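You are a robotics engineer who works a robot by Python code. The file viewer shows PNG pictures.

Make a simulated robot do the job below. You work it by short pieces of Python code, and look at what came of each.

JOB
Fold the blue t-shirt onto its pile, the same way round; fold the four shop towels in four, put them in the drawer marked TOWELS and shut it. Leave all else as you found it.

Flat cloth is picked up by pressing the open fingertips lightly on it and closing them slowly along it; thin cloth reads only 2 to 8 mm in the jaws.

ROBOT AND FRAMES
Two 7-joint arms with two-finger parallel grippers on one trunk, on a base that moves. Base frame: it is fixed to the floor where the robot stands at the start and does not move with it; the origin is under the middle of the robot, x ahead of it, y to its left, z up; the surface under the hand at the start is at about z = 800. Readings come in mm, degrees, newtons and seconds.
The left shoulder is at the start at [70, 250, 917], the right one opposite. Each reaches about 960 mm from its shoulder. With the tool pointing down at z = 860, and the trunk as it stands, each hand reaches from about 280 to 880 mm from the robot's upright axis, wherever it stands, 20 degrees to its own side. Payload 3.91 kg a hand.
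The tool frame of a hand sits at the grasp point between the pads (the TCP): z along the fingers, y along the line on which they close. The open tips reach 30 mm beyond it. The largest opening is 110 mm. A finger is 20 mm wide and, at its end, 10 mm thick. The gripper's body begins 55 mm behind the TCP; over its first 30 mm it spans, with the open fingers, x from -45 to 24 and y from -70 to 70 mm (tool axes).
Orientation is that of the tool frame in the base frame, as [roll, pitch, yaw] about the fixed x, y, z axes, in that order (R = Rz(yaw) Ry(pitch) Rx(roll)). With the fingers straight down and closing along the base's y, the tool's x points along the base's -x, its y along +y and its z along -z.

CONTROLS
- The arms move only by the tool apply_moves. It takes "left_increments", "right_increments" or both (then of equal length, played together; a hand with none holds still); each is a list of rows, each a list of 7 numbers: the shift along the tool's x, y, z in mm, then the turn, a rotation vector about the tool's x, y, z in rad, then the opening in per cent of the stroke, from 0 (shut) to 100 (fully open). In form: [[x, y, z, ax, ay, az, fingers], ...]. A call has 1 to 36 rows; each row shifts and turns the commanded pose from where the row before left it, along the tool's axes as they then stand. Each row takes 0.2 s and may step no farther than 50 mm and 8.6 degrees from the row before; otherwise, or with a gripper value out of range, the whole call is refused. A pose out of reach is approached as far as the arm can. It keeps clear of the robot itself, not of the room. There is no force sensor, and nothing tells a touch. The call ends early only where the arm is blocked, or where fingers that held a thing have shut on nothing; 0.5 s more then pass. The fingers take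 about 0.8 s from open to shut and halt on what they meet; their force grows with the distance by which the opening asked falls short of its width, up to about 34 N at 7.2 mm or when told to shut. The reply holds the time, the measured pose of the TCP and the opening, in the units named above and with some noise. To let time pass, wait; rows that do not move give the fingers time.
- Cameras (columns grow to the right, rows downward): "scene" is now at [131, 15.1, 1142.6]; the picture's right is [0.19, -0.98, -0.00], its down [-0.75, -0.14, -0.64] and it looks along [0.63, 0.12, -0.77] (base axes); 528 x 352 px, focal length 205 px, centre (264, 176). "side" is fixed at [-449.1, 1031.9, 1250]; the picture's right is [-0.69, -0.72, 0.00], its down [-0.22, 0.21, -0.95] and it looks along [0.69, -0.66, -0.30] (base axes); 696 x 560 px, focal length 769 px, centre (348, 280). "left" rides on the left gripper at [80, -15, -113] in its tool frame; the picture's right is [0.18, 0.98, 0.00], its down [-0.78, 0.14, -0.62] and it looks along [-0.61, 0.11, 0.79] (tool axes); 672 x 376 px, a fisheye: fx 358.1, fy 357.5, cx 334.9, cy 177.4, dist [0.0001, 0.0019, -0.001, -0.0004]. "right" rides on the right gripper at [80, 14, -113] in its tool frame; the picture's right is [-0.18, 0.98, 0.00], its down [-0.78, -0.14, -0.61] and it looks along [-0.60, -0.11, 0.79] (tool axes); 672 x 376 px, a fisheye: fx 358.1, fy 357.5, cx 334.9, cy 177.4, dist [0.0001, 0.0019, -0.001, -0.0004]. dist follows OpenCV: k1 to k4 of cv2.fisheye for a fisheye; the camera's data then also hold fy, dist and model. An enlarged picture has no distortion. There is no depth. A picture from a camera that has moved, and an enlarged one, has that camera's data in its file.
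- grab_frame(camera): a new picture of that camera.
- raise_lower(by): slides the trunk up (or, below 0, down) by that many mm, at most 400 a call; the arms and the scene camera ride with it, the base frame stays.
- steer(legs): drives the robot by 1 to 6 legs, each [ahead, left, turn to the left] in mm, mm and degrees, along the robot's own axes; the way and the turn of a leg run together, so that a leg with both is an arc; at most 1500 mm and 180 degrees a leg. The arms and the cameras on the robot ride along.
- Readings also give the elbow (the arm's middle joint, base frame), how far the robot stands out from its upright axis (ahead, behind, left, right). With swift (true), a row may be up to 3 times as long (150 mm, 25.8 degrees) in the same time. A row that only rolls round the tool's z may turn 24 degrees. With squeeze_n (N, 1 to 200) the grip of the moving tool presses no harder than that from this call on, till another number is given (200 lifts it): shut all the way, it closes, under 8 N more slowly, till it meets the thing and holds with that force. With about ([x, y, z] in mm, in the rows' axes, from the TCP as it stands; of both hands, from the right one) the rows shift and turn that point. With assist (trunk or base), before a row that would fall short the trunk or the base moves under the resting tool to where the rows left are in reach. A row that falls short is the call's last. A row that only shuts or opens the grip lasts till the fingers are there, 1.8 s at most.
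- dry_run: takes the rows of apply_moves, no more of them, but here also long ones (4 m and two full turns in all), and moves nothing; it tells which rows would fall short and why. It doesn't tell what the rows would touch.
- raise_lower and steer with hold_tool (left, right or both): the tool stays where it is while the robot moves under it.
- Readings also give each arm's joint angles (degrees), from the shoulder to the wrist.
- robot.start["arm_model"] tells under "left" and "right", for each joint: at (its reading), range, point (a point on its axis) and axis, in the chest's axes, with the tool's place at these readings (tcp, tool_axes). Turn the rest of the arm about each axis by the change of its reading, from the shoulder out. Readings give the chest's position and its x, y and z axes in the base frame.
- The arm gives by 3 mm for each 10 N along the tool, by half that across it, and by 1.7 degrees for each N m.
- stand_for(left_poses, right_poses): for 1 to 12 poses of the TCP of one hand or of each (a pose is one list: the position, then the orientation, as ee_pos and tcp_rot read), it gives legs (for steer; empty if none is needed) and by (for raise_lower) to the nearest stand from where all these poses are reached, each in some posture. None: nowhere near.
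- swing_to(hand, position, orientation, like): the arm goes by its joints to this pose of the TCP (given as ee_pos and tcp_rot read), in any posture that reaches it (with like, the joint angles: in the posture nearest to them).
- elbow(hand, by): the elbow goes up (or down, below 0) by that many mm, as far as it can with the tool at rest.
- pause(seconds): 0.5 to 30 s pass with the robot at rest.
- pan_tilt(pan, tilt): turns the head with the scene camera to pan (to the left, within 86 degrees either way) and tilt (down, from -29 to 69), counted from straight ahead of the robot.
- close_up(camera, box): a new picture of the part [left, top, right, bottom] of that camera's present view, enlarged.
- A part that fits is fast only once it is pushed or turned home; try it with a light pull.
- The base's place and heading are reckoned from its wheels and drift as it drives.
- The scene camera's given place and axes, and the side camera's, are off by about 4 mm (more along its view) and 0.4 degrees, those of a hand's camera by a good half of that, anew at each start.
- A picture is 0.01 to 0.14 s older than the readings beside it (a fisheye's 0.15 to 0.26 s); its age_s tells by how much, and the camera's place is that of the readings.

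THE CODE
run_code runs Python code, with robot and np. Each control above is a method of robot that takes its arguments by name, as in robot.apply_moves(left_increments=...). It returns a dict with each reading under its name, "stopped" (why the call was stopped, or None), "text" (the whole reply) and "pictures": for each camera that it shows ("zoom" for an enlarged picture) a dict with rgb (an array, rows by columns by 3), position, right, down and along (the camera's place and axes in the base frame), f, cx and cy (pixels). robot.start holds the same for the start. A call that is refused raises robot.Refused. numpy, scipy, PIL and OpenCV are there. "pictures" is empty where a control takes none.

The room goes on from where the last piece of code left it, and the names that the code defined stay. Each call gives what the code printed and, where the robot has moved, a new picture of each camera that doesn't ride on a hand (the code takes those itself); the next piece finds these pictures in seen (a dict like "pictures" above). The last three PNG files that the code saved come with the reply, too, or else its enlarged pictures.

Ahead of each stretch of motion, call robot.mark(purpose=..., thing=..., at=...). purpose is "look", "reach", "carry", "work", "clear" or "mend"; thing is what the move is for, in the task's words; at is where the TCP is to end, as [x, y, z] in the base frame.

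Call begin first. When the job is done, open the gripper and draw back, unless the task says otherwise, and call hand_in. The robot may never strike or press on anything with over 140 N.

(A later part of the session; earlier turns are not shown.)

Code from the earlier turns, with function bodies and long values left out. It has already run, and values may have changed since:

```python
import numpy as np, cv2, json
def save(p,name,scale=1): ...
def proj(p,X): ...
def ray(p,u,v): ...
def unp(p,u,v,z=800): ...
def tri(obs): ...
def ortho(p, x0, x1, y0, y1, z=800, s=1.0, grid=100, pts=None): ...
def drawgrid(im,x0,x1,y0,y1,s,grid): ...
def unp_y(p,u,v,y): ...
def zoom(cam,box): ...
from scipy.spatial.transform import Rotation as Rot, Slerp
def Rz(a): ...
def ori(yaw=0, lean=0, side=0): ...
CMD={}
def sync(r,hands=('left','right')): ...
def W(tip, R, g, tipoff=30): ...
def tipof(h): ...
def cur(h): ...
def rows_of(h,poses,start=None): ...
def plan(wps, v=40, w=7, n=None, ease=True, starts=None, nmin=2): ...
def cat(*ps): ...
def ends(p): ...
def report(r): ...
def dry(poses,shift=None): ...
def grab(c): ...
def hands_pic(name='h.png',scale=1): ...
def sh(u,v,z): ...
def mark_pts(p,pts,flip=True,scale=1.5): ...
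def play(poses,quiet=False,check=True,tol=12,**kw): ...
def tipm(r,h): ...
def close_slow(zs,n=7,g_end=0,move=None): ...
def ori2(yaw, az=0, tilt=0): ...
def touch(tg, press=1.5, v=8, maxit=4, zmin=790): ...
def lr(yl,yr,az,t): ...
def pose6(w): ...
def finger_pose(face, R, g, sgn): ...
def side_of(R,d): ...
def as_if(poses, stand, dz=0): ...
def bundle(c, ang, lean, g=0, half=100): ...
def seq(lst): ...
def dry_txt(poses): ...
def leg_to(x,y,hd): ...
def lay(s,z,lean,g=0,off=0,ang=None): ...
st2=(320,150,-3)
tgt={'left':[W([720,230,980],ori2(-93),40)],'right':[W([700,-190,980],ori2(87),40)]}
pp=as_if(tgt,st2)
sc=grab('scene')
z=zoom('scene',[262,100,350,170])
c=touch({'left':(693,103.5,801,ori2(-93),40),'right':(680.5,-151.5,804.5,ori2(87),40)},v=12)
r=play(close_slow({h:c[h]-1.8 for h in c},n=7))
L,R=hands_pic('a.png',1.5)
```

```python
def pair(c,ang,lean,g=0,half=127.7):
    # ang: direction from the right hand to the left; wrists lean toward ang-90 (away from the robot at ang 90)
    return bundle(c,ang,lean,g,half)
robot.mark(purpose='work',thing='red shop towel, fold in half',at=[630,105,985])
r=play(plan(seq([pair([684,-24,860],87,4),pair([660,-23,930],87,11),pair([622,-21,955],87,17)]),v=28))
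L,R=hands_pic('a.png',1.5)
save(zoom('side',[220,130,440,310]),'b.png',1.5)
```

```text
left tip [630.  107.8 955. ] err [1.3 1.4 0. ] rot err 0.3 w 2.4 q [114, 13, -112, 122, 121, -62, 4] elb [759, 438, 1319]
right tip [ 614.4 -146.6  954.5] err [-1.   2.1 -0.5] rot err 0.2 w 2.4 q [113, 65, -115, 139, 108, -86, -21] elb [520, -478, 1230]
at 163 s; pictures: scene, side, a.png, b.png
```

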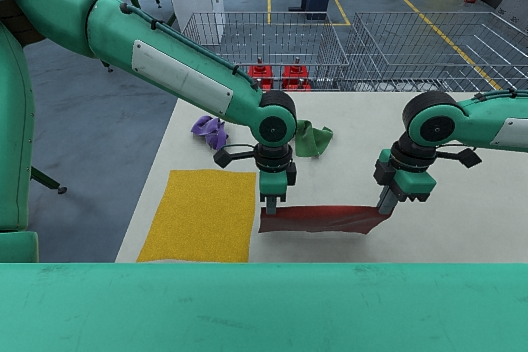

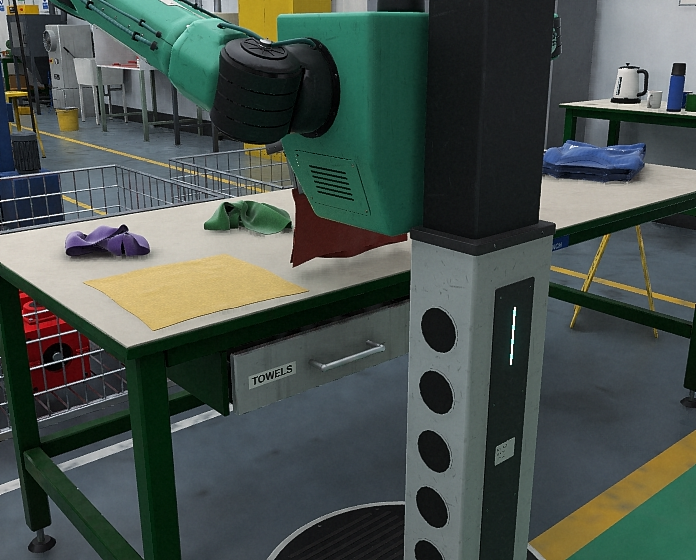

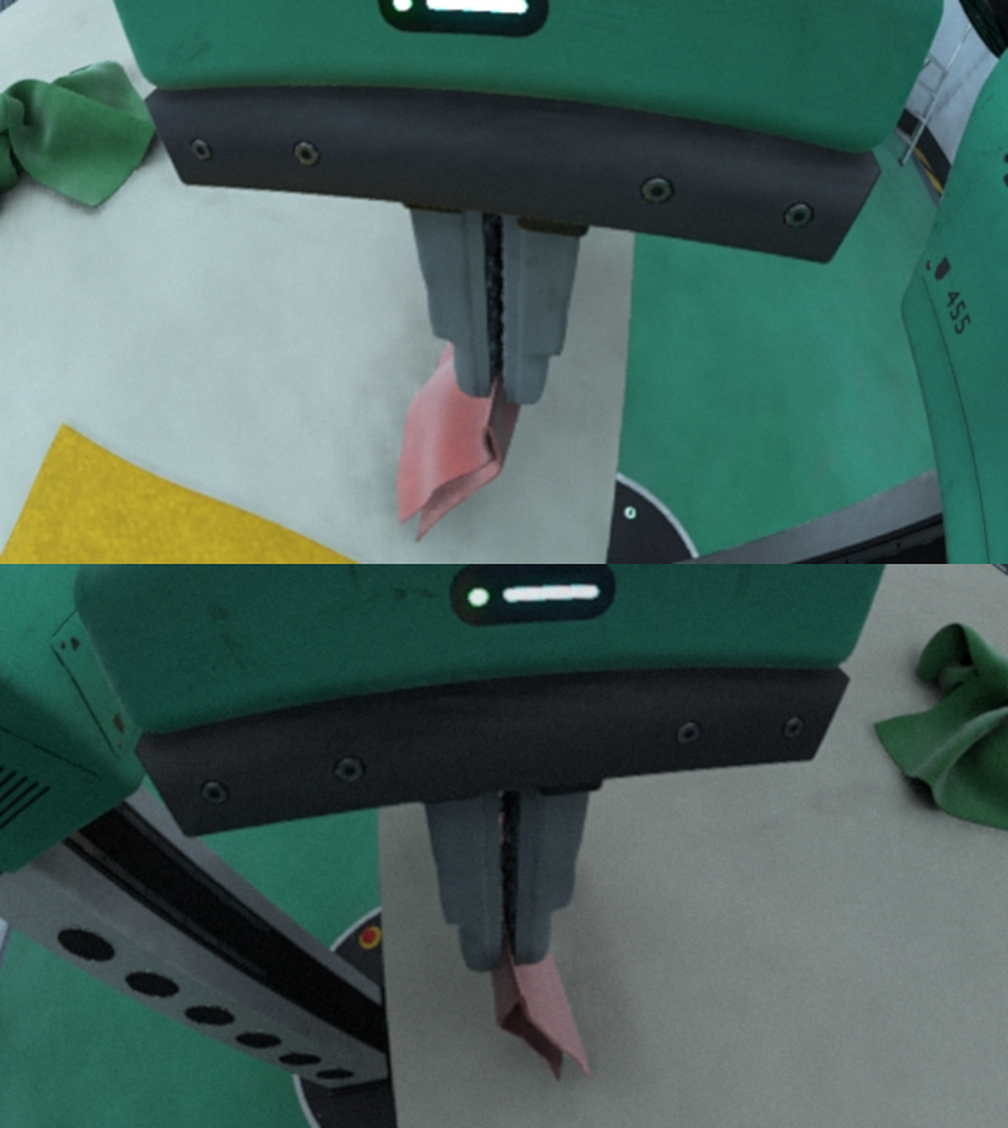

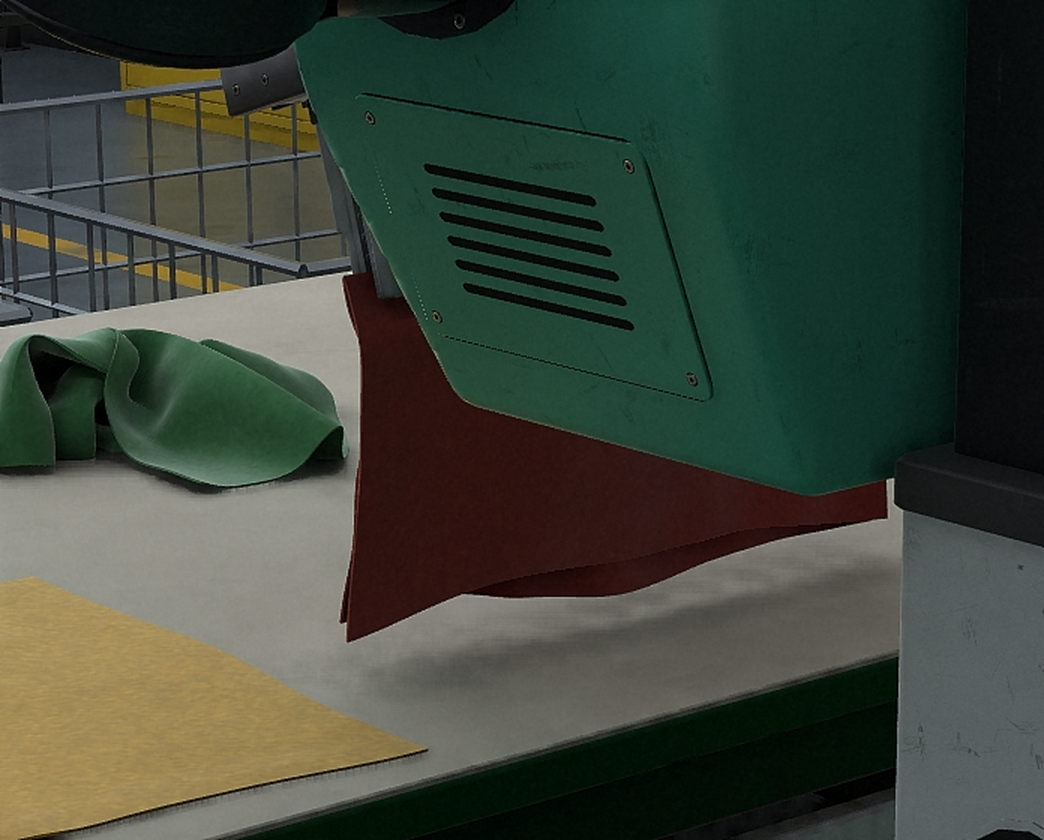

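```python
def lay_pair(p0,ang,half,Lh,zt=802,drag=25,lean0=17,lean1=42,offs=(0,2.5)):
    # p0: xy where the edges first touch; returns lay, release waypoints
    d=np.array([np.cos(np.radians(ang-90)),np.sin(np.radians(ang-90)),0]);p=np.array([p0[0],p0[1],0.])
    def B(s,h,lean,g=0):
        l,r=bundle(p+d*s+[0,0,zt+h],ang,lean,g,half);return (l[0]+[0,0,offs[0]],l[1],g),(r[0]+[0,0,offs[1]],r[1],g)
    S=Lh+drag
    lay=[B(3,Lh-4,lean0+2),B(S*.36,Lh*.72,lean0+(lean1-lean0)*.35),B(S*.68,Lh*.38,lean0+(lean1-lean0)*.7),B(S-8,11,lean1)]
    op=[B(S-7,17,lean1,18)]
    out=[B(S+22,30,lean1-3,24),B(S+30,75,lean1-17,34)]
    return lay,op,out
ly,op,out=lay_pair((636,-30),87,127.7,132)
a=plan(seq(ly),v=20);b=plan(seq(op),n=3,ease=False,starts=ends(a));c=plan(seq(out),v=20,starts=ends(b))
r=play(a)
L,R=hands_pic('a.png',1.5)
robot.mark(purpose='clear',thing='red shop towel, folded in half',at=c['left'][-1][0].tolist())
r=play(cat(b,c))
z=zoom('scene',[230,150,410,270])
save(ortho(z,560,900,-250,200,z=804,s=2.4,grid=50),'c.png')
save(zoom('side',[220,190,420,310]),'b.png',1.5)
```

```text
left tip [792.8  90.5 812.9] err [1.3 0.6 0. ] rot err 0.3 w 2.4 q [87, 6, -116, 71, 133, -86, -35] elb [792, 387, 1137]
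right tip [ 777.9 -163.4  815. ] err [-0.3  1.9 -0.5] rot err 0.2 w 2.4 q [91, 40, -120, 87, 121, -92, -51] elb [669, -375, 1161]
left tip [829.9  88.3 877.3] err [0.4 0.5 0.3] rot err 0.2 w 32.4 q [98, 8, -115, 81, 126, -78, -28] elb [790, 405, 1215]
right tip [ 815.4 -165.9  879.2] err [-0.7  1.4 -0.3] rot err 0.2 w 32.4 q [100, 45, -117, 96, 113, -87, -46] elb [642, -400, 1209]
at 169 s; pictures: scene, side, a.png, c.png, b.png
```

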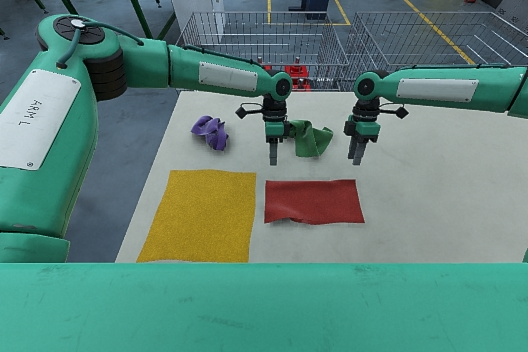

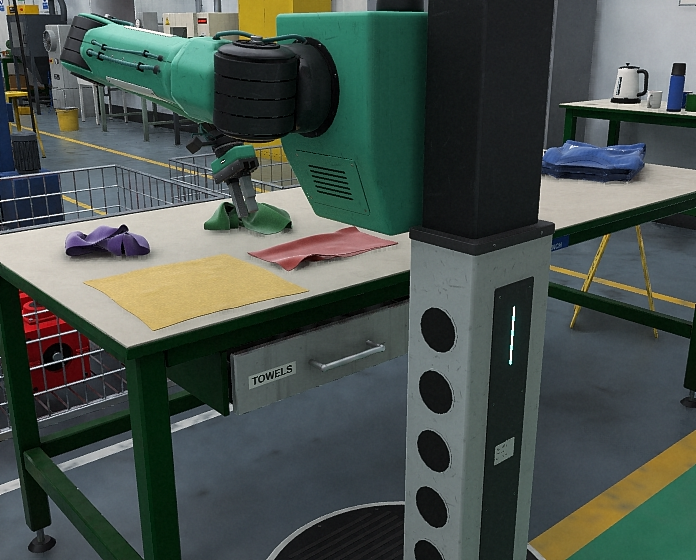

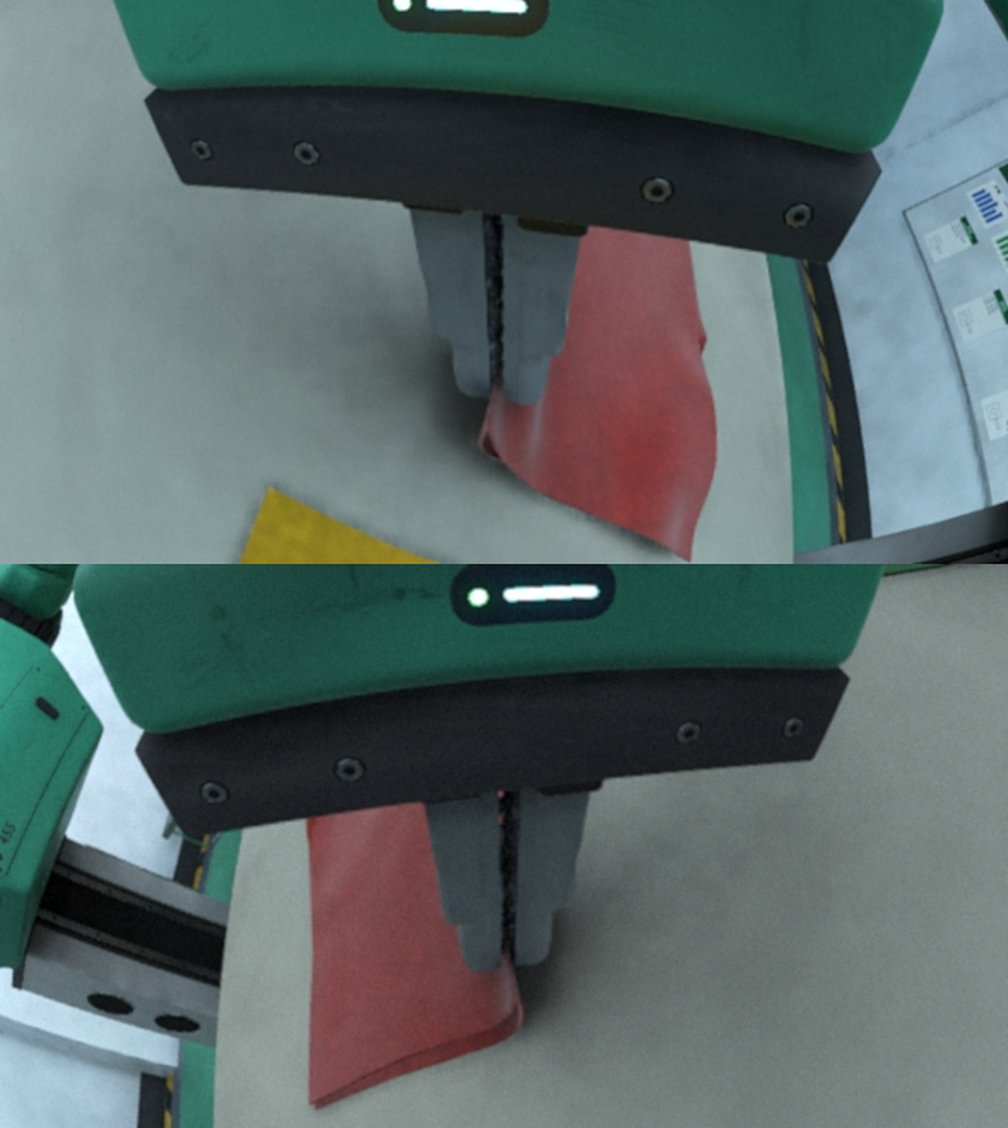

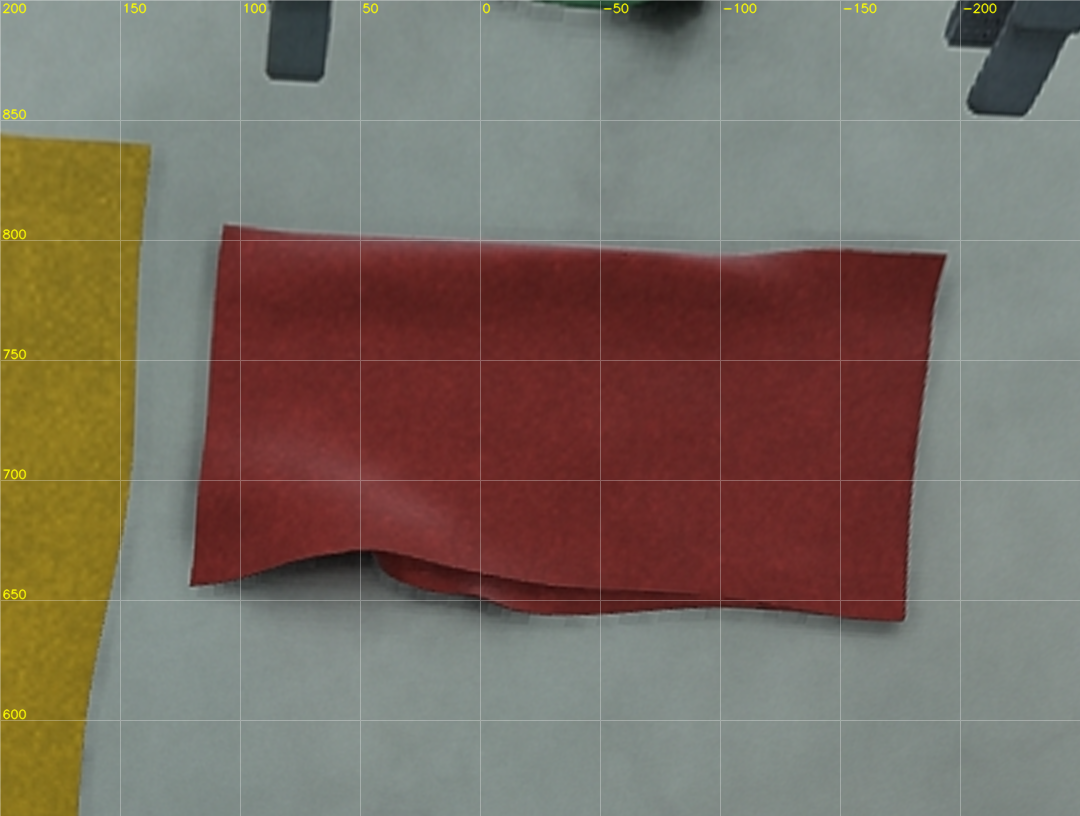

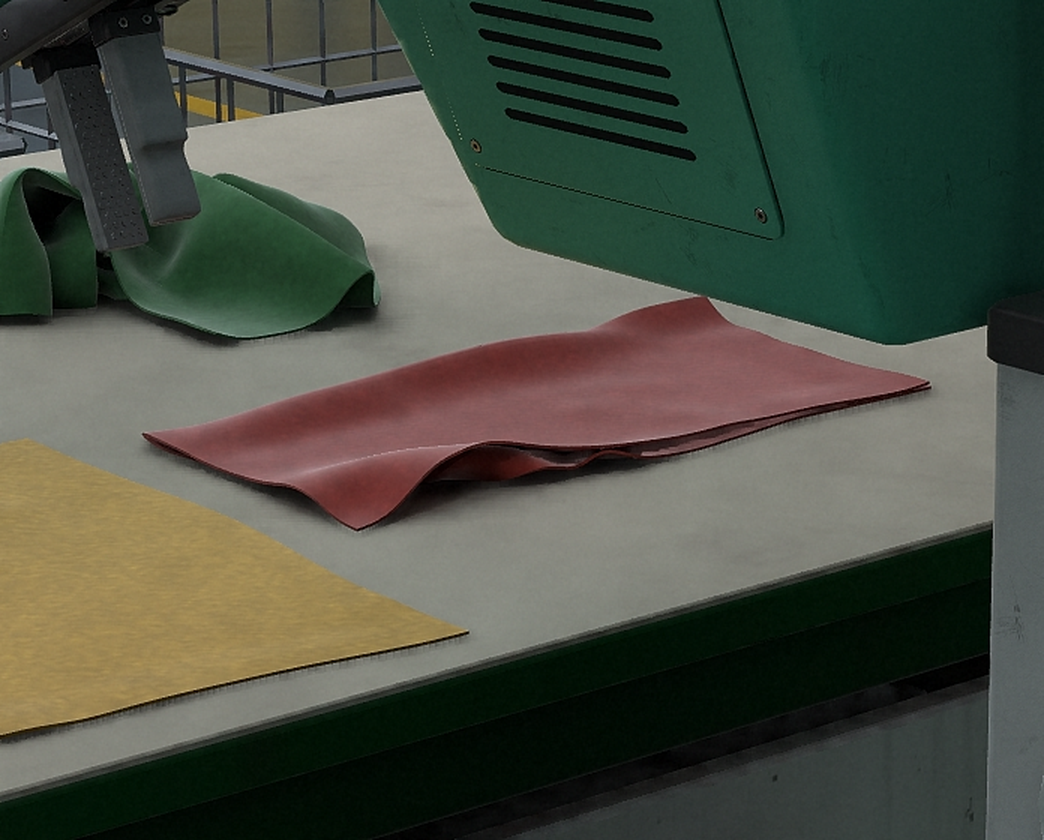

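```python
robot.mark(purpose='mend',thing='red shop towel, tucked corner',at=[795,84,835])
r=play(plan({'left':[W([797,85,835],ori2(-93,-3,6),32)],'right':[W([785,-167,838],ori2(87,-3,6),32)]},v=25))
L,R=hands_pic('a.png',1.5)
save(np.hstack([ortho(L,620,880,0,180,z=806,s=3,grid=20),ortho(R,620,880,-260,-80,z=809,s=3,grid=20)]),'b.png')
```

```text
left tip [798.1  85.9 835.6] err [1.2 0.9 0.6] rot err 0.1 w 32.4 q [103, 8, -123, 99, 107, -59, -9] elb [784, 401, 1249]
right tip [ 784.3 -164.8  838.2] err [-0.8  2.2  0.2] rot err 0.2 w 32.4 q [100, 54, -120, 114, 92, -71, -32] elb [597, -439, 1200]
at 170 s; pictures: scene, side, a.png, b.png
```

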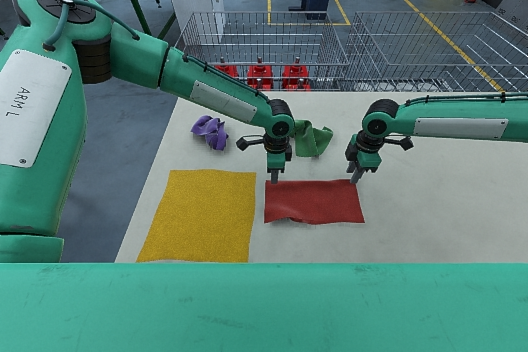

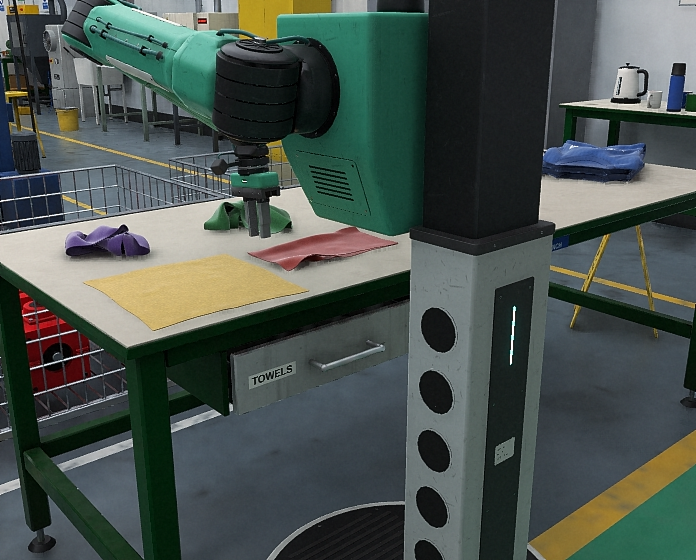

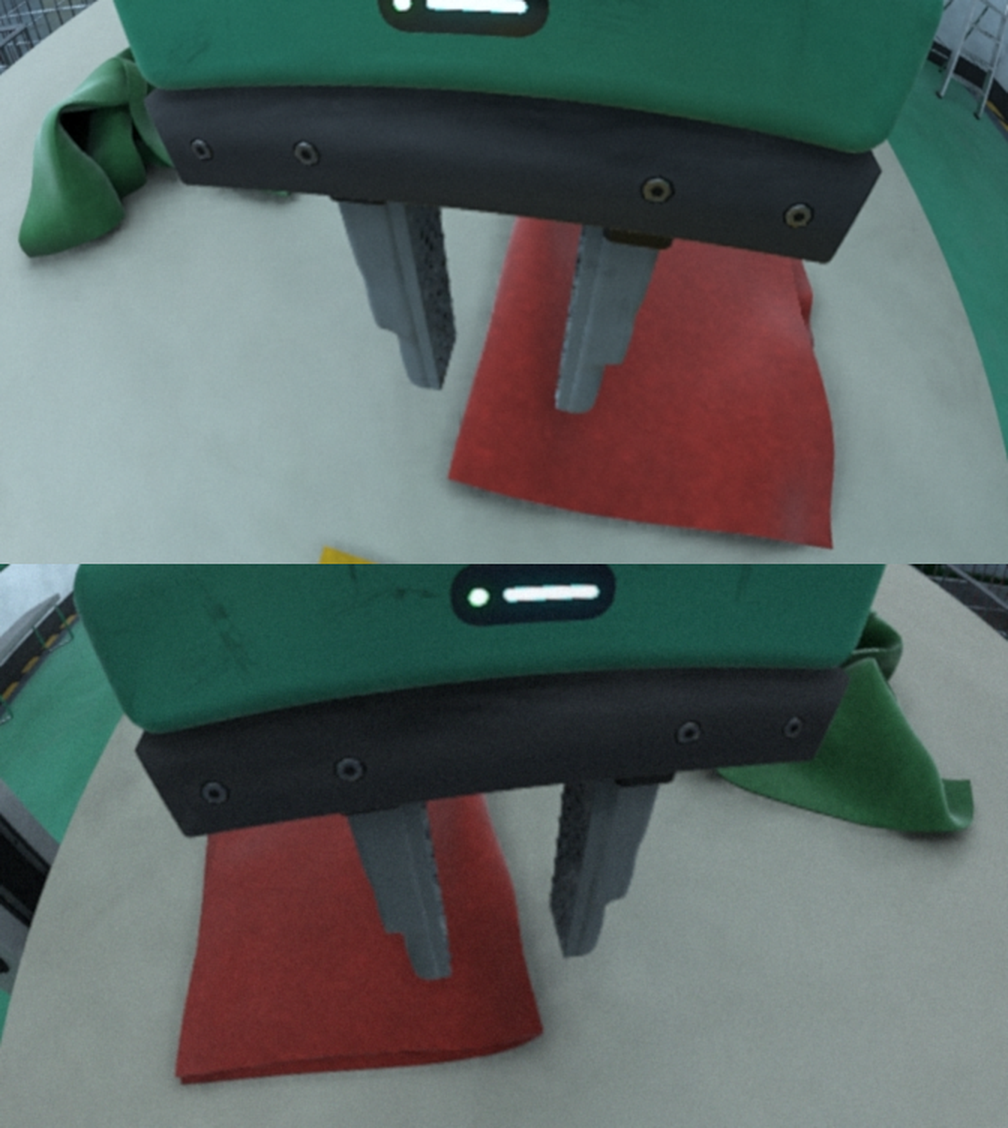

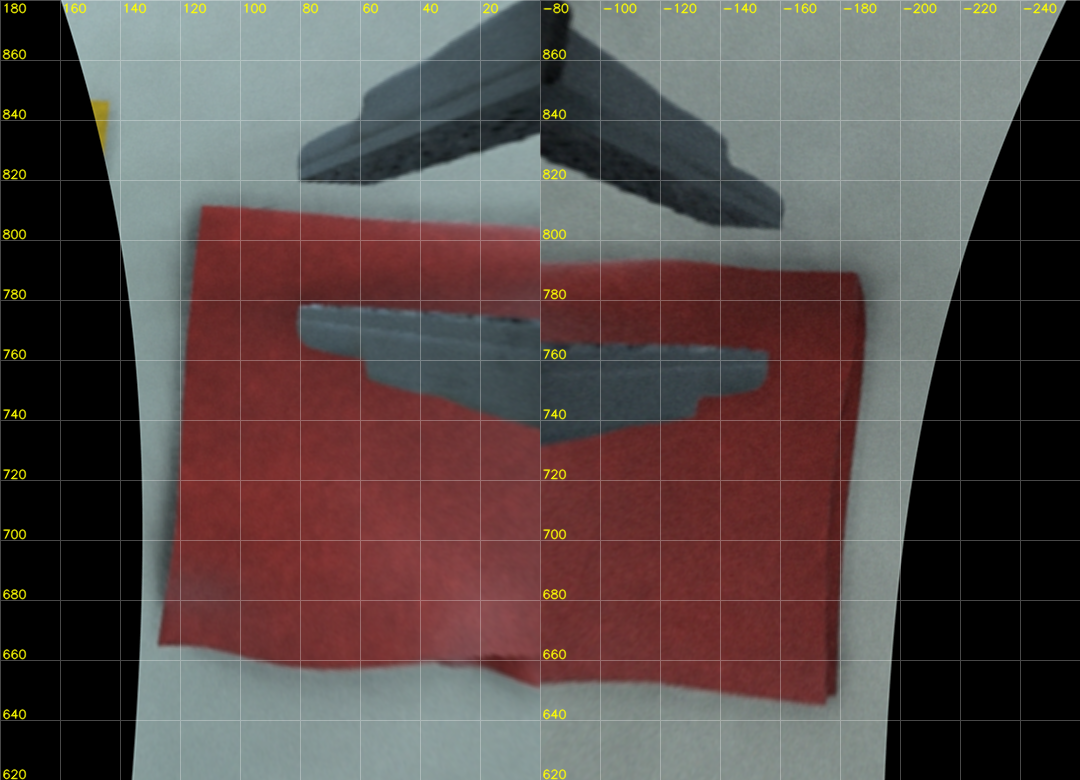

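```python
def edge_grasp(spec,g0,thick,tmax=20,n=6,ge_min=5):
    # spec: {hand:(inner face xy, z guess of the stack top, yaw, az of the outward direction)}
    t0=np.degrees(np.arcsin(max(thick-1,0)/g0));tg={};sg={}
    for h,(xy,zg,yaw,az) in spec.items():
        R=ori2(yaw,az,t0);sg[h]=side_of(R,[-np.cos(np.radians(az)),-np.sin(np.radians(az)),0])
        w=finger_pose([*xy,zg],R,g0,sg[h]);t=w[0]+R.apply([0,0,30]);tg[h]=(t[0],t[1],t[2],R,g0)
    c=touch(tg,v=12)
    out={}
    for h,(xy,zg,yaw,az) in spec.items():
        z=zg+c[h]-tg[h][2]-1.6;ps=[]
        for g in list(np.linspace(g0,0,n+1)[1:])+[0]:
            ge=max(g,ge_min);t=min(np.degrees(np.arcsin(min(max(thick-1,0)/ge,1))),tmax)
            w=finger_pose([*xy,z+(t-t0)*.08],ori2(yaw,az,t),ge,sg[h]);ps.append((w[0],w[1],g))
        out[h]=ps
    return play(out)
r=edge_grasp({'left':((784,89),803.5,-94,-4),'right':((764,-162),806,86,-4)},32,3,tmax=12)
half=np.linalg.norm(tipof('left')[:2]-tipof('right')[:2])/2;print(half)
r=play(plan(seq([pair([745,-35,850],86,10,0,half),pair([680,-33,920],87,13,0,half),pair([620,-32,958],87,18,0,half)]),v=28))
L,R=hands_pic('a.png',1.5)
save(zoom('side',[220,190,420,310]),'b.png',1.5)
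```

```text
left tip [801.   89.  801.8] err [1.  1.  0.8] rot err 0.3 w 32.4 q [101, 6, -125, 99, 101, -55, -7] elb [787, 394, 1233]
right tip [ 779.3 -161.8  804.6] err [-0.6  1.2  1.1] rot err 0.2 w 32.4 q [97, 54, -122, 115, 86, -66, -28] elb [601, -437, 1188]
left tip [787.5  89.6 801.8] err [0.9 0.7 0.5] rot err 0.2 w 0.0 q [99, 7, -123, 95, 110, -60, -14] elb [790, 399, 1216]
right tip [ 765.9 -160.   805.3] err [-0.5  2.1  1.1] rot err 0.2 w 2.4 q [96, 52, -121, 111, 95, -71, -33] elb [610, -430, 1185]
125.89777599306511
left tip [627.4  95.1 958. ] err [0.7 1.4 0.1] rot err 0.3 w 0.0 q [114, 11, -111, 120, 123, -63, 4] elb [761, 425, 1319]
right tip [ 612.5 -156.5  957.9] err [-0.9  1.2 -0.1] rot err 0.2 w 2.4 q [115, 67, -117, 138, 110, -87, -24] elb [508, -482, 1231]
at 177 s; pictures: scene, side, a.png, b.png
```

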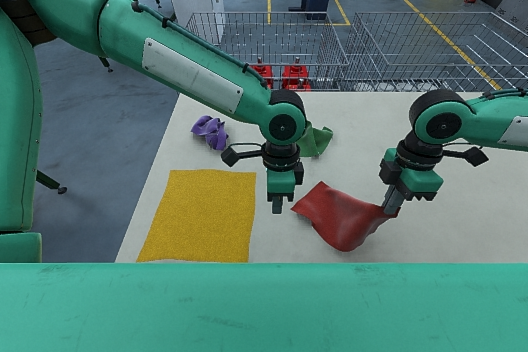

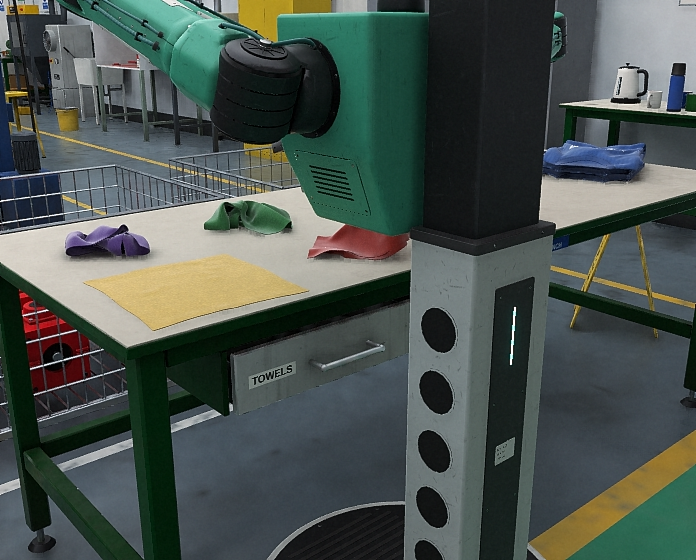

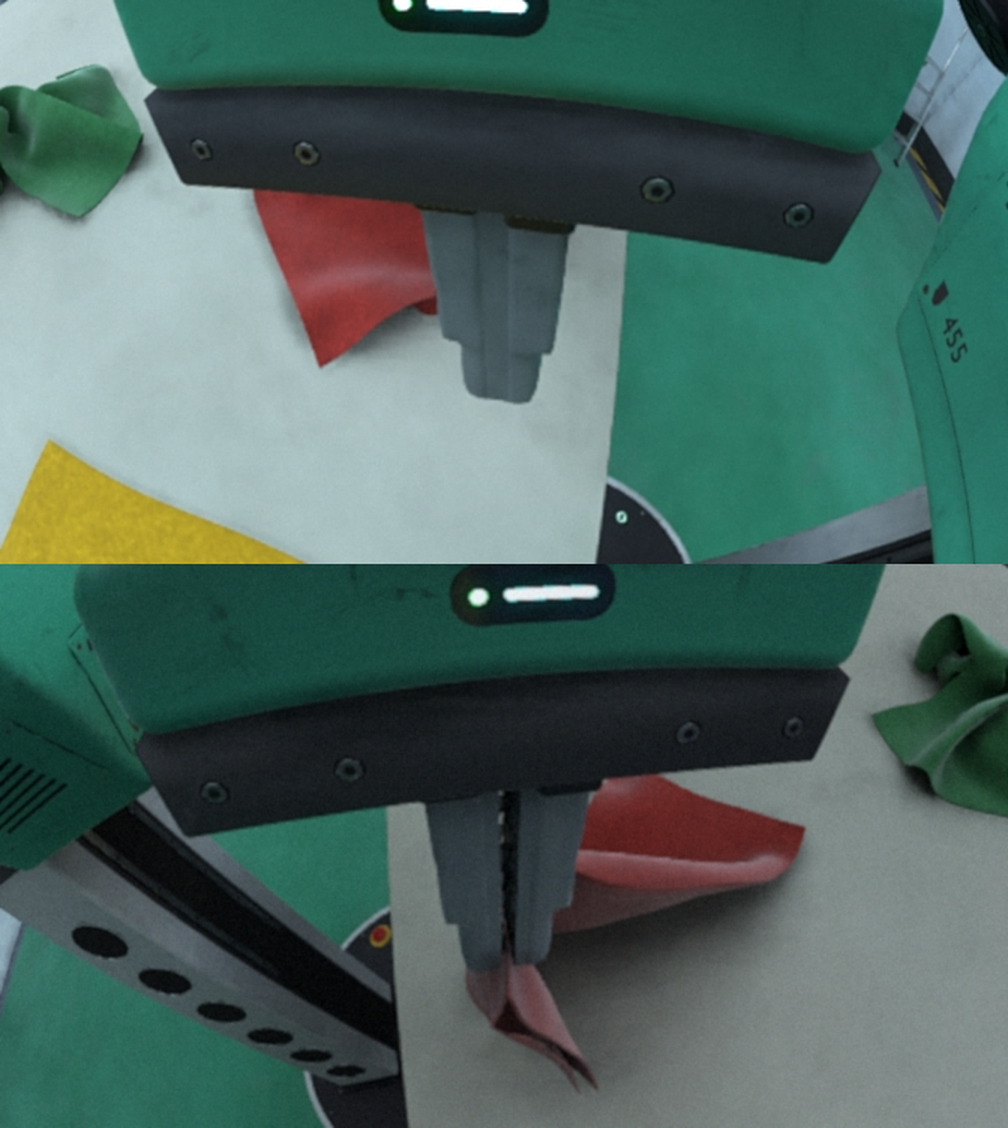

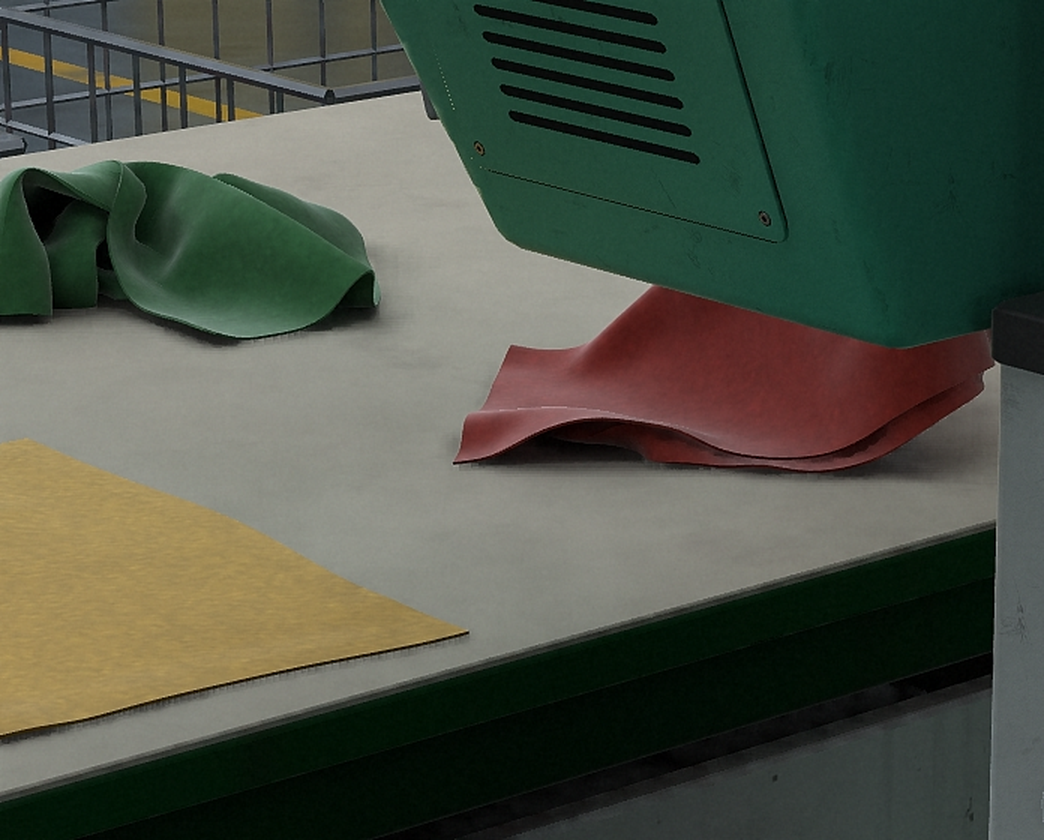

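```python
z=zoom('scene',[270,160,420,260]);save(z,'a.png',2)
save(ortho(z,560,900,-250,200,z=804,s=2.4,grid=50),'c.png')
```

```text
at 178 s; pictures: a.png, c.png
```

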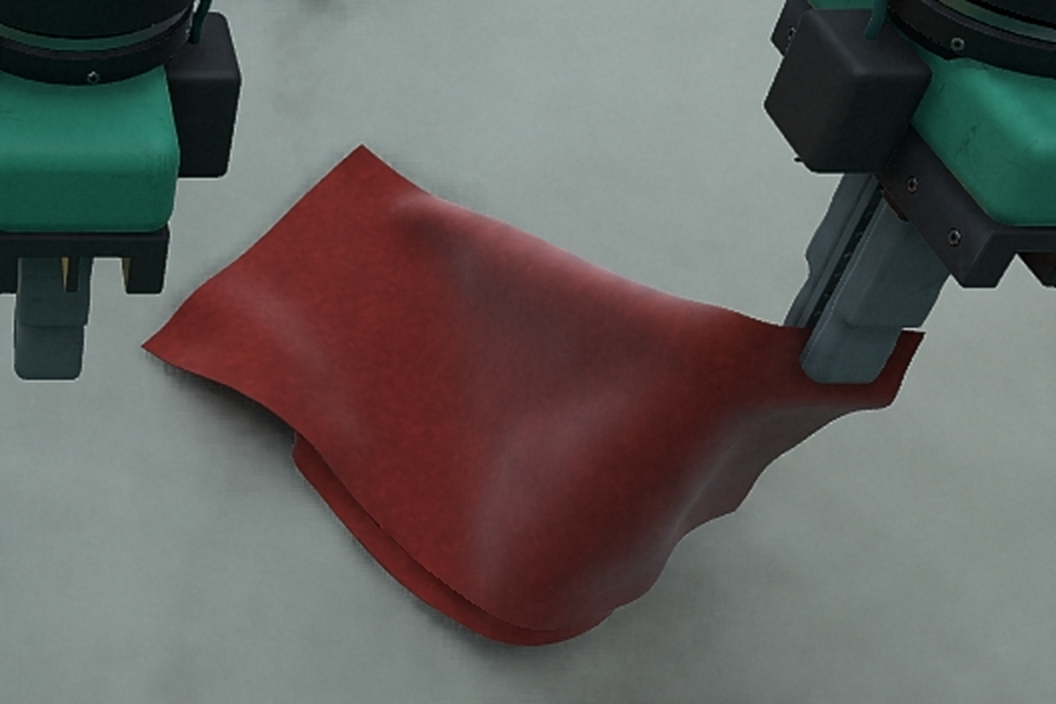

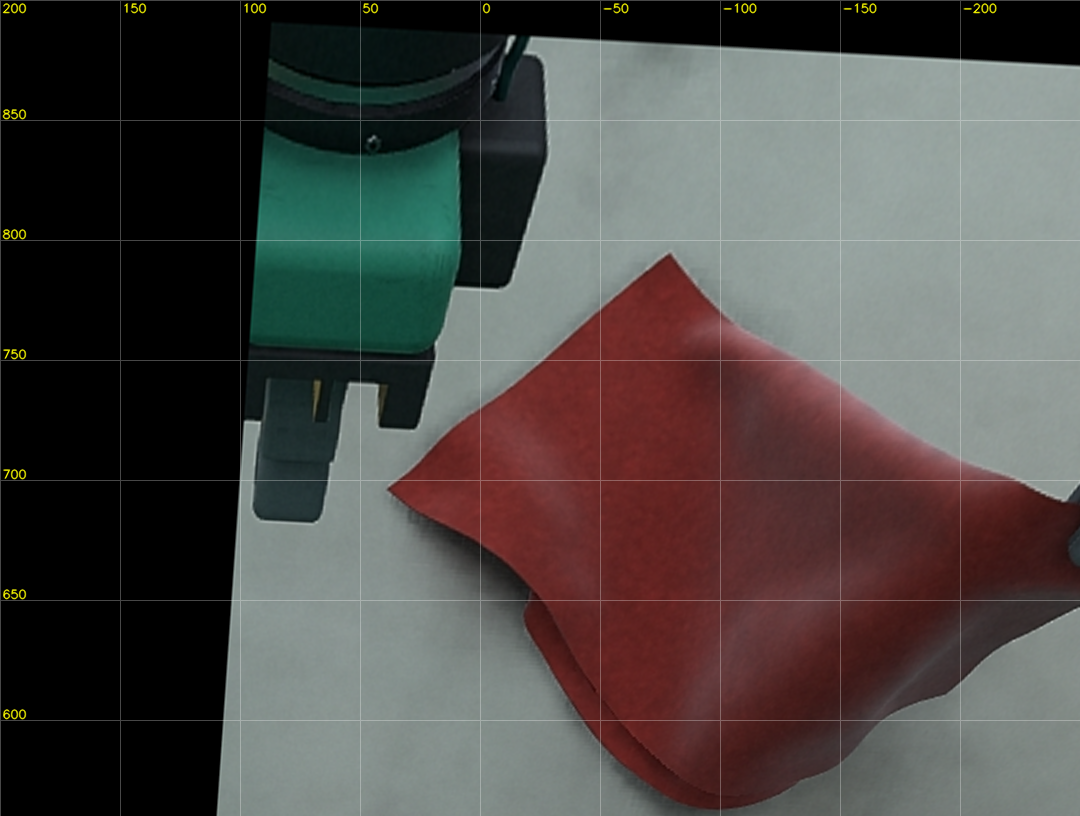

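```python
robot.mark(purpose='mend',thing='red shop towel, left end of the fold',at=[763,-78,833])
r=play(plan({'left':[W([700,20,930],ori2(-118,-30,8),22),W([758,-70,870],ori2(-138),30),W([763,-78,832],ori2(-140),30)],
 'right':[W([603,-195,922],ori2(68,-22,19),0),W([593,-228,885],ori2(52,-38,20),0),W([590,-235,875],ori2(50,-40,20),0)]},v=32))
L,R=hands_pic('a.png',1.5)
save(ortho(L,660,860,-160,60,z=804,s=4,grid=20),'b.png')
```

```text
left tip [764.4 -77.7 832.6] err [1.5 0.2 0.6] rot err 0.2 w 30.0 q [98, -13, -116, 83, 102, -64, -45] elb [770, 260, 1212]
right tip [ 589.2 -233.   875.2] err [-0.9  2.   0.2] rot err 0.1 w 2.4 q [108, 90, -124, 135, 98, -81, -10] elb [368, -514, 1163]
at 180 s; pictures: scene, side, a.png, b.png
```

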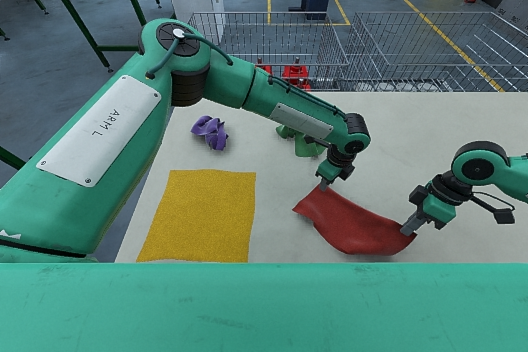

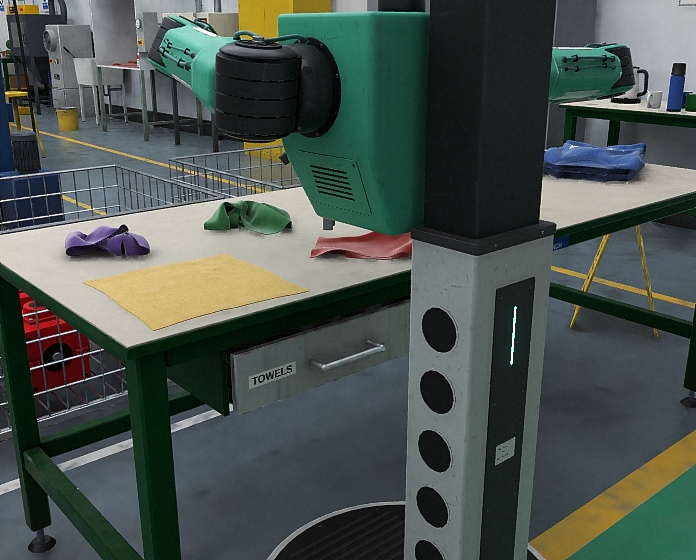

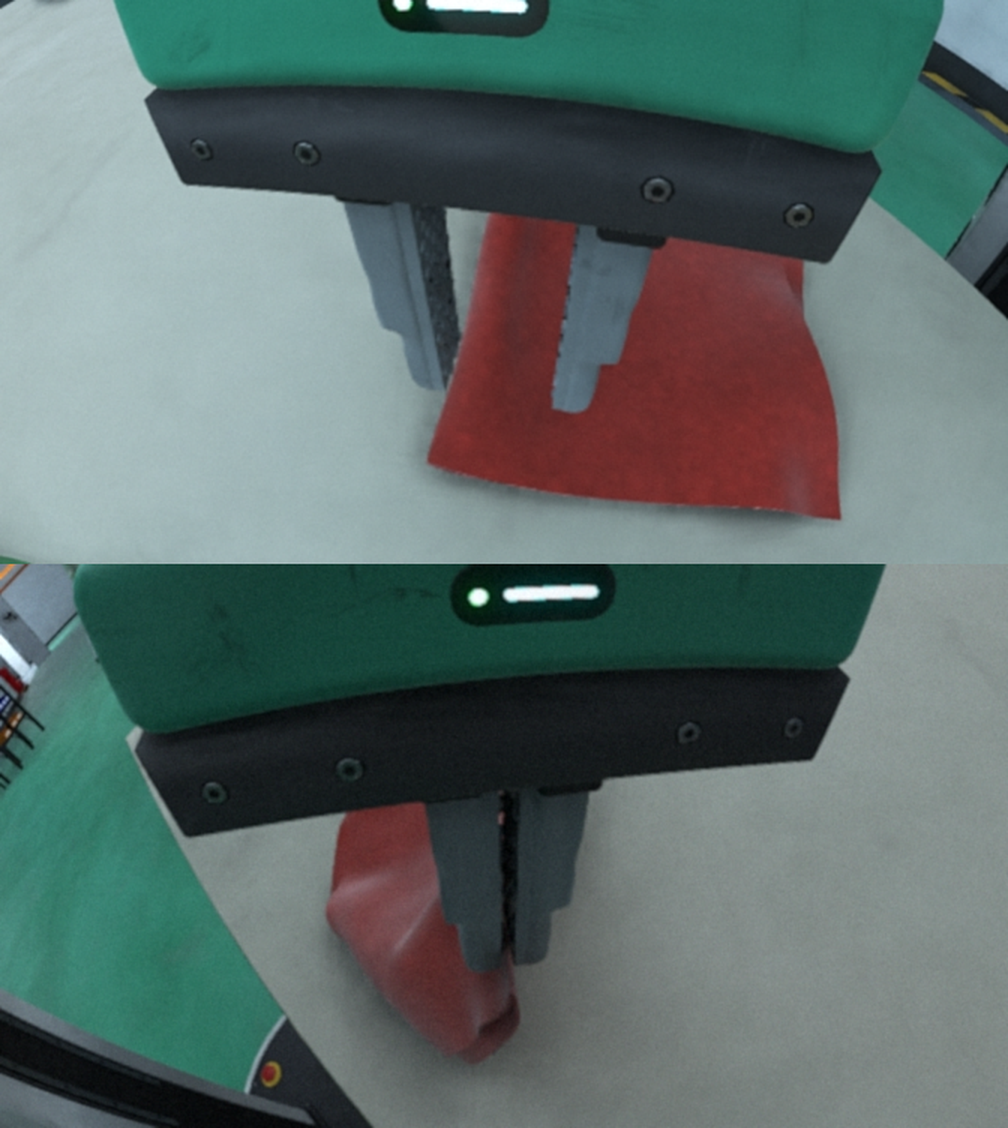

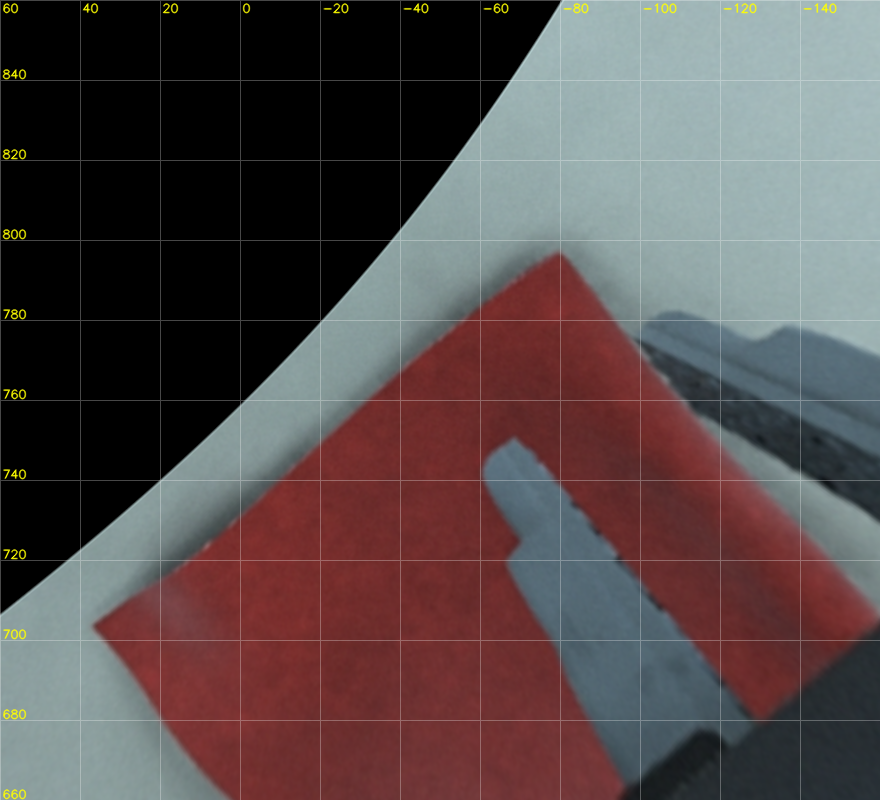

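```python
c=touch({'left':(762,-78,803,ori2(-140),30)},v=12,press=2)
r=play(close_slow({'left':c['left']-2},n=6,move={'left':[-.64*13,.77*13,0]}))
L,R=hands_pic('a.png',1.5)
```

```text
left tip [763.6 -77.2 802.2] err [1.7 0.7 1.2] rot err 0.2 w 30.0 q [95, -14, -117, 82, 100, -63, -45] elb [770, 255, 1191]
right tip [ 589.2 -232.9  875.3] err [-0.9  2.1  0.3] rot err 0.1 w 2.4 q [108, 90, -124, 135, 98, -81, -10] elb [368, -514, 1163]
left tip [754.7 -68.2 802.8] err [ 1.1 -0.1  2.6] rot err 0.2 w 7.8 q [96, -13, -118, 85, 100, -61, -43] elb [771, 261, 1200]
right tip [ 589.2 -232.9  875.3] err [-0.9  2.1  0.3] rot err 0.1 w 2.4 q [108, 89, -124, 135, 98, -81, -10] elb [368, -514, 1163]
at 184 s; pictures: scene, side, a.png
```

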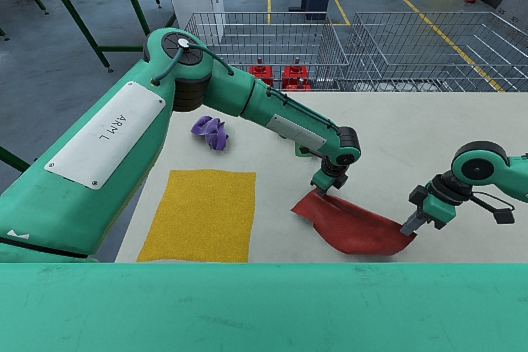

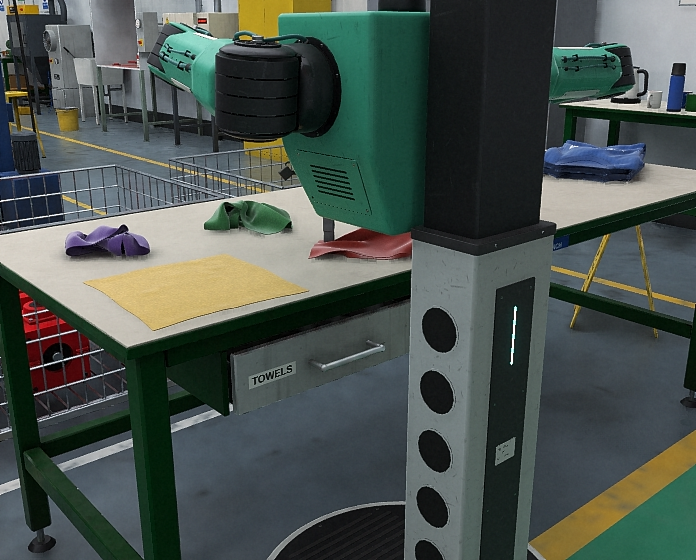

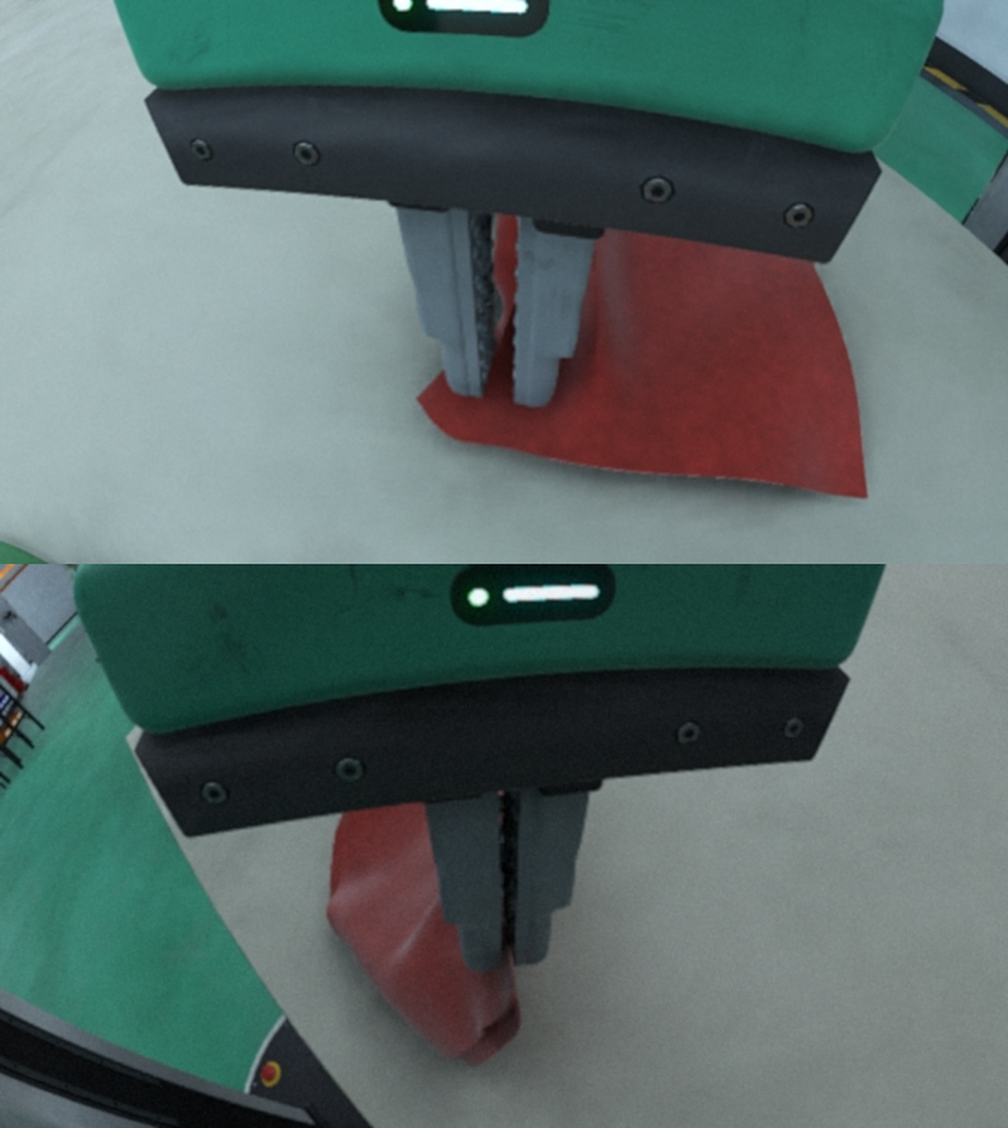

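```python
r=play(plan({'left':[W([748,-62,860],ori2(-136,-46,6),0)],'right':[W([592,-232,885],ori2(48,-42,18),0)]},v=20))
L,R=hands_pic('a.png',1.5)
z=zoom('scene',[270,160,420,260]);save(z,'b.png',2)
```

```text
left tip [748.7 -61.7 857.4] err [ 0.6  0.5 -2.5] rot err 0.4 w 0.0 q [99, -12, -113, 85, 107, -70, -43] elb [770, 267, 1223]
right tip [ 591.1 -230.5  884.3] err [-0.8  1.5 -0.7] rot err 0.2 w 2.4 q [109, 90, -123, 136, 98, -82, -6] elb [365, -514, 1163]
STOPPED stopped in row 5 (left hand): the held thing left the tool; the commanded pose is now the measured one
time_s: 184.8
left_ee_pos: [750.8, -63.8, 887.3]
left_tcp_rot: [-174.4, 0.1, 43.9]
left_gripper_width: 0.0
left_joint angles: [99.4, -11.8, -113.1, 84.7, 106.8, -69.9, -42.8]
left_elbow: [769.9, 267.0, 1223.0]
right_ee_pos: [598.1, -236.7, 912.8]
right_tcp_rot: [161.8, -0.1, -132.1]
right_gripper_width: 2.4
right_joint angles: [108.6, 89.9, -123.0, 136.4, 97.6, -81.8, -6.4]
right_elbow: [365.0, -513.9, 1163.2]
left joints allow a turn about the tool's z of: [130.0, -160.0]
right joints allow a turn about the tool's z of: [170.0, -160.0]
trunk travel left (down, up): [-603.0, 337.0]
robot x, y, heading: [309.8, 139.8, -3.1]
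stands out: [530.0, 290.0, 320.0, 730.0]
chest position: [312.7, 137.3, 1167.1]
chest axes: [[0.9986, -0.0521, -0.003], [0.0522, 0.9986, 0.0024], [0.0028, -0.0026, 1.0]]
head pan, tilt: [0.0, 56.1]
stopped in row 5 (left hand): the held thing left the tool; the commanded pose is now the measured one
Traceback (most recent call last):
  File "code61", line 2, in <module>
    r=play(plan({'left':[W([748,-62,860],ori2(-136,-46,6),0)],'right':[W([592,-232,885],ori2(48,-42,18),0)]},v=20))
  File "code10", line 16, in play
    report(r);print(r['text']);sync(r,list(poses));raise RuntimeError('stopped')
                                                   ^^^^^^^^^^^^^^^^^^^^^^^^^^^^^
RuntimeError: stopped
at 185 s; pictures: scene, side
```

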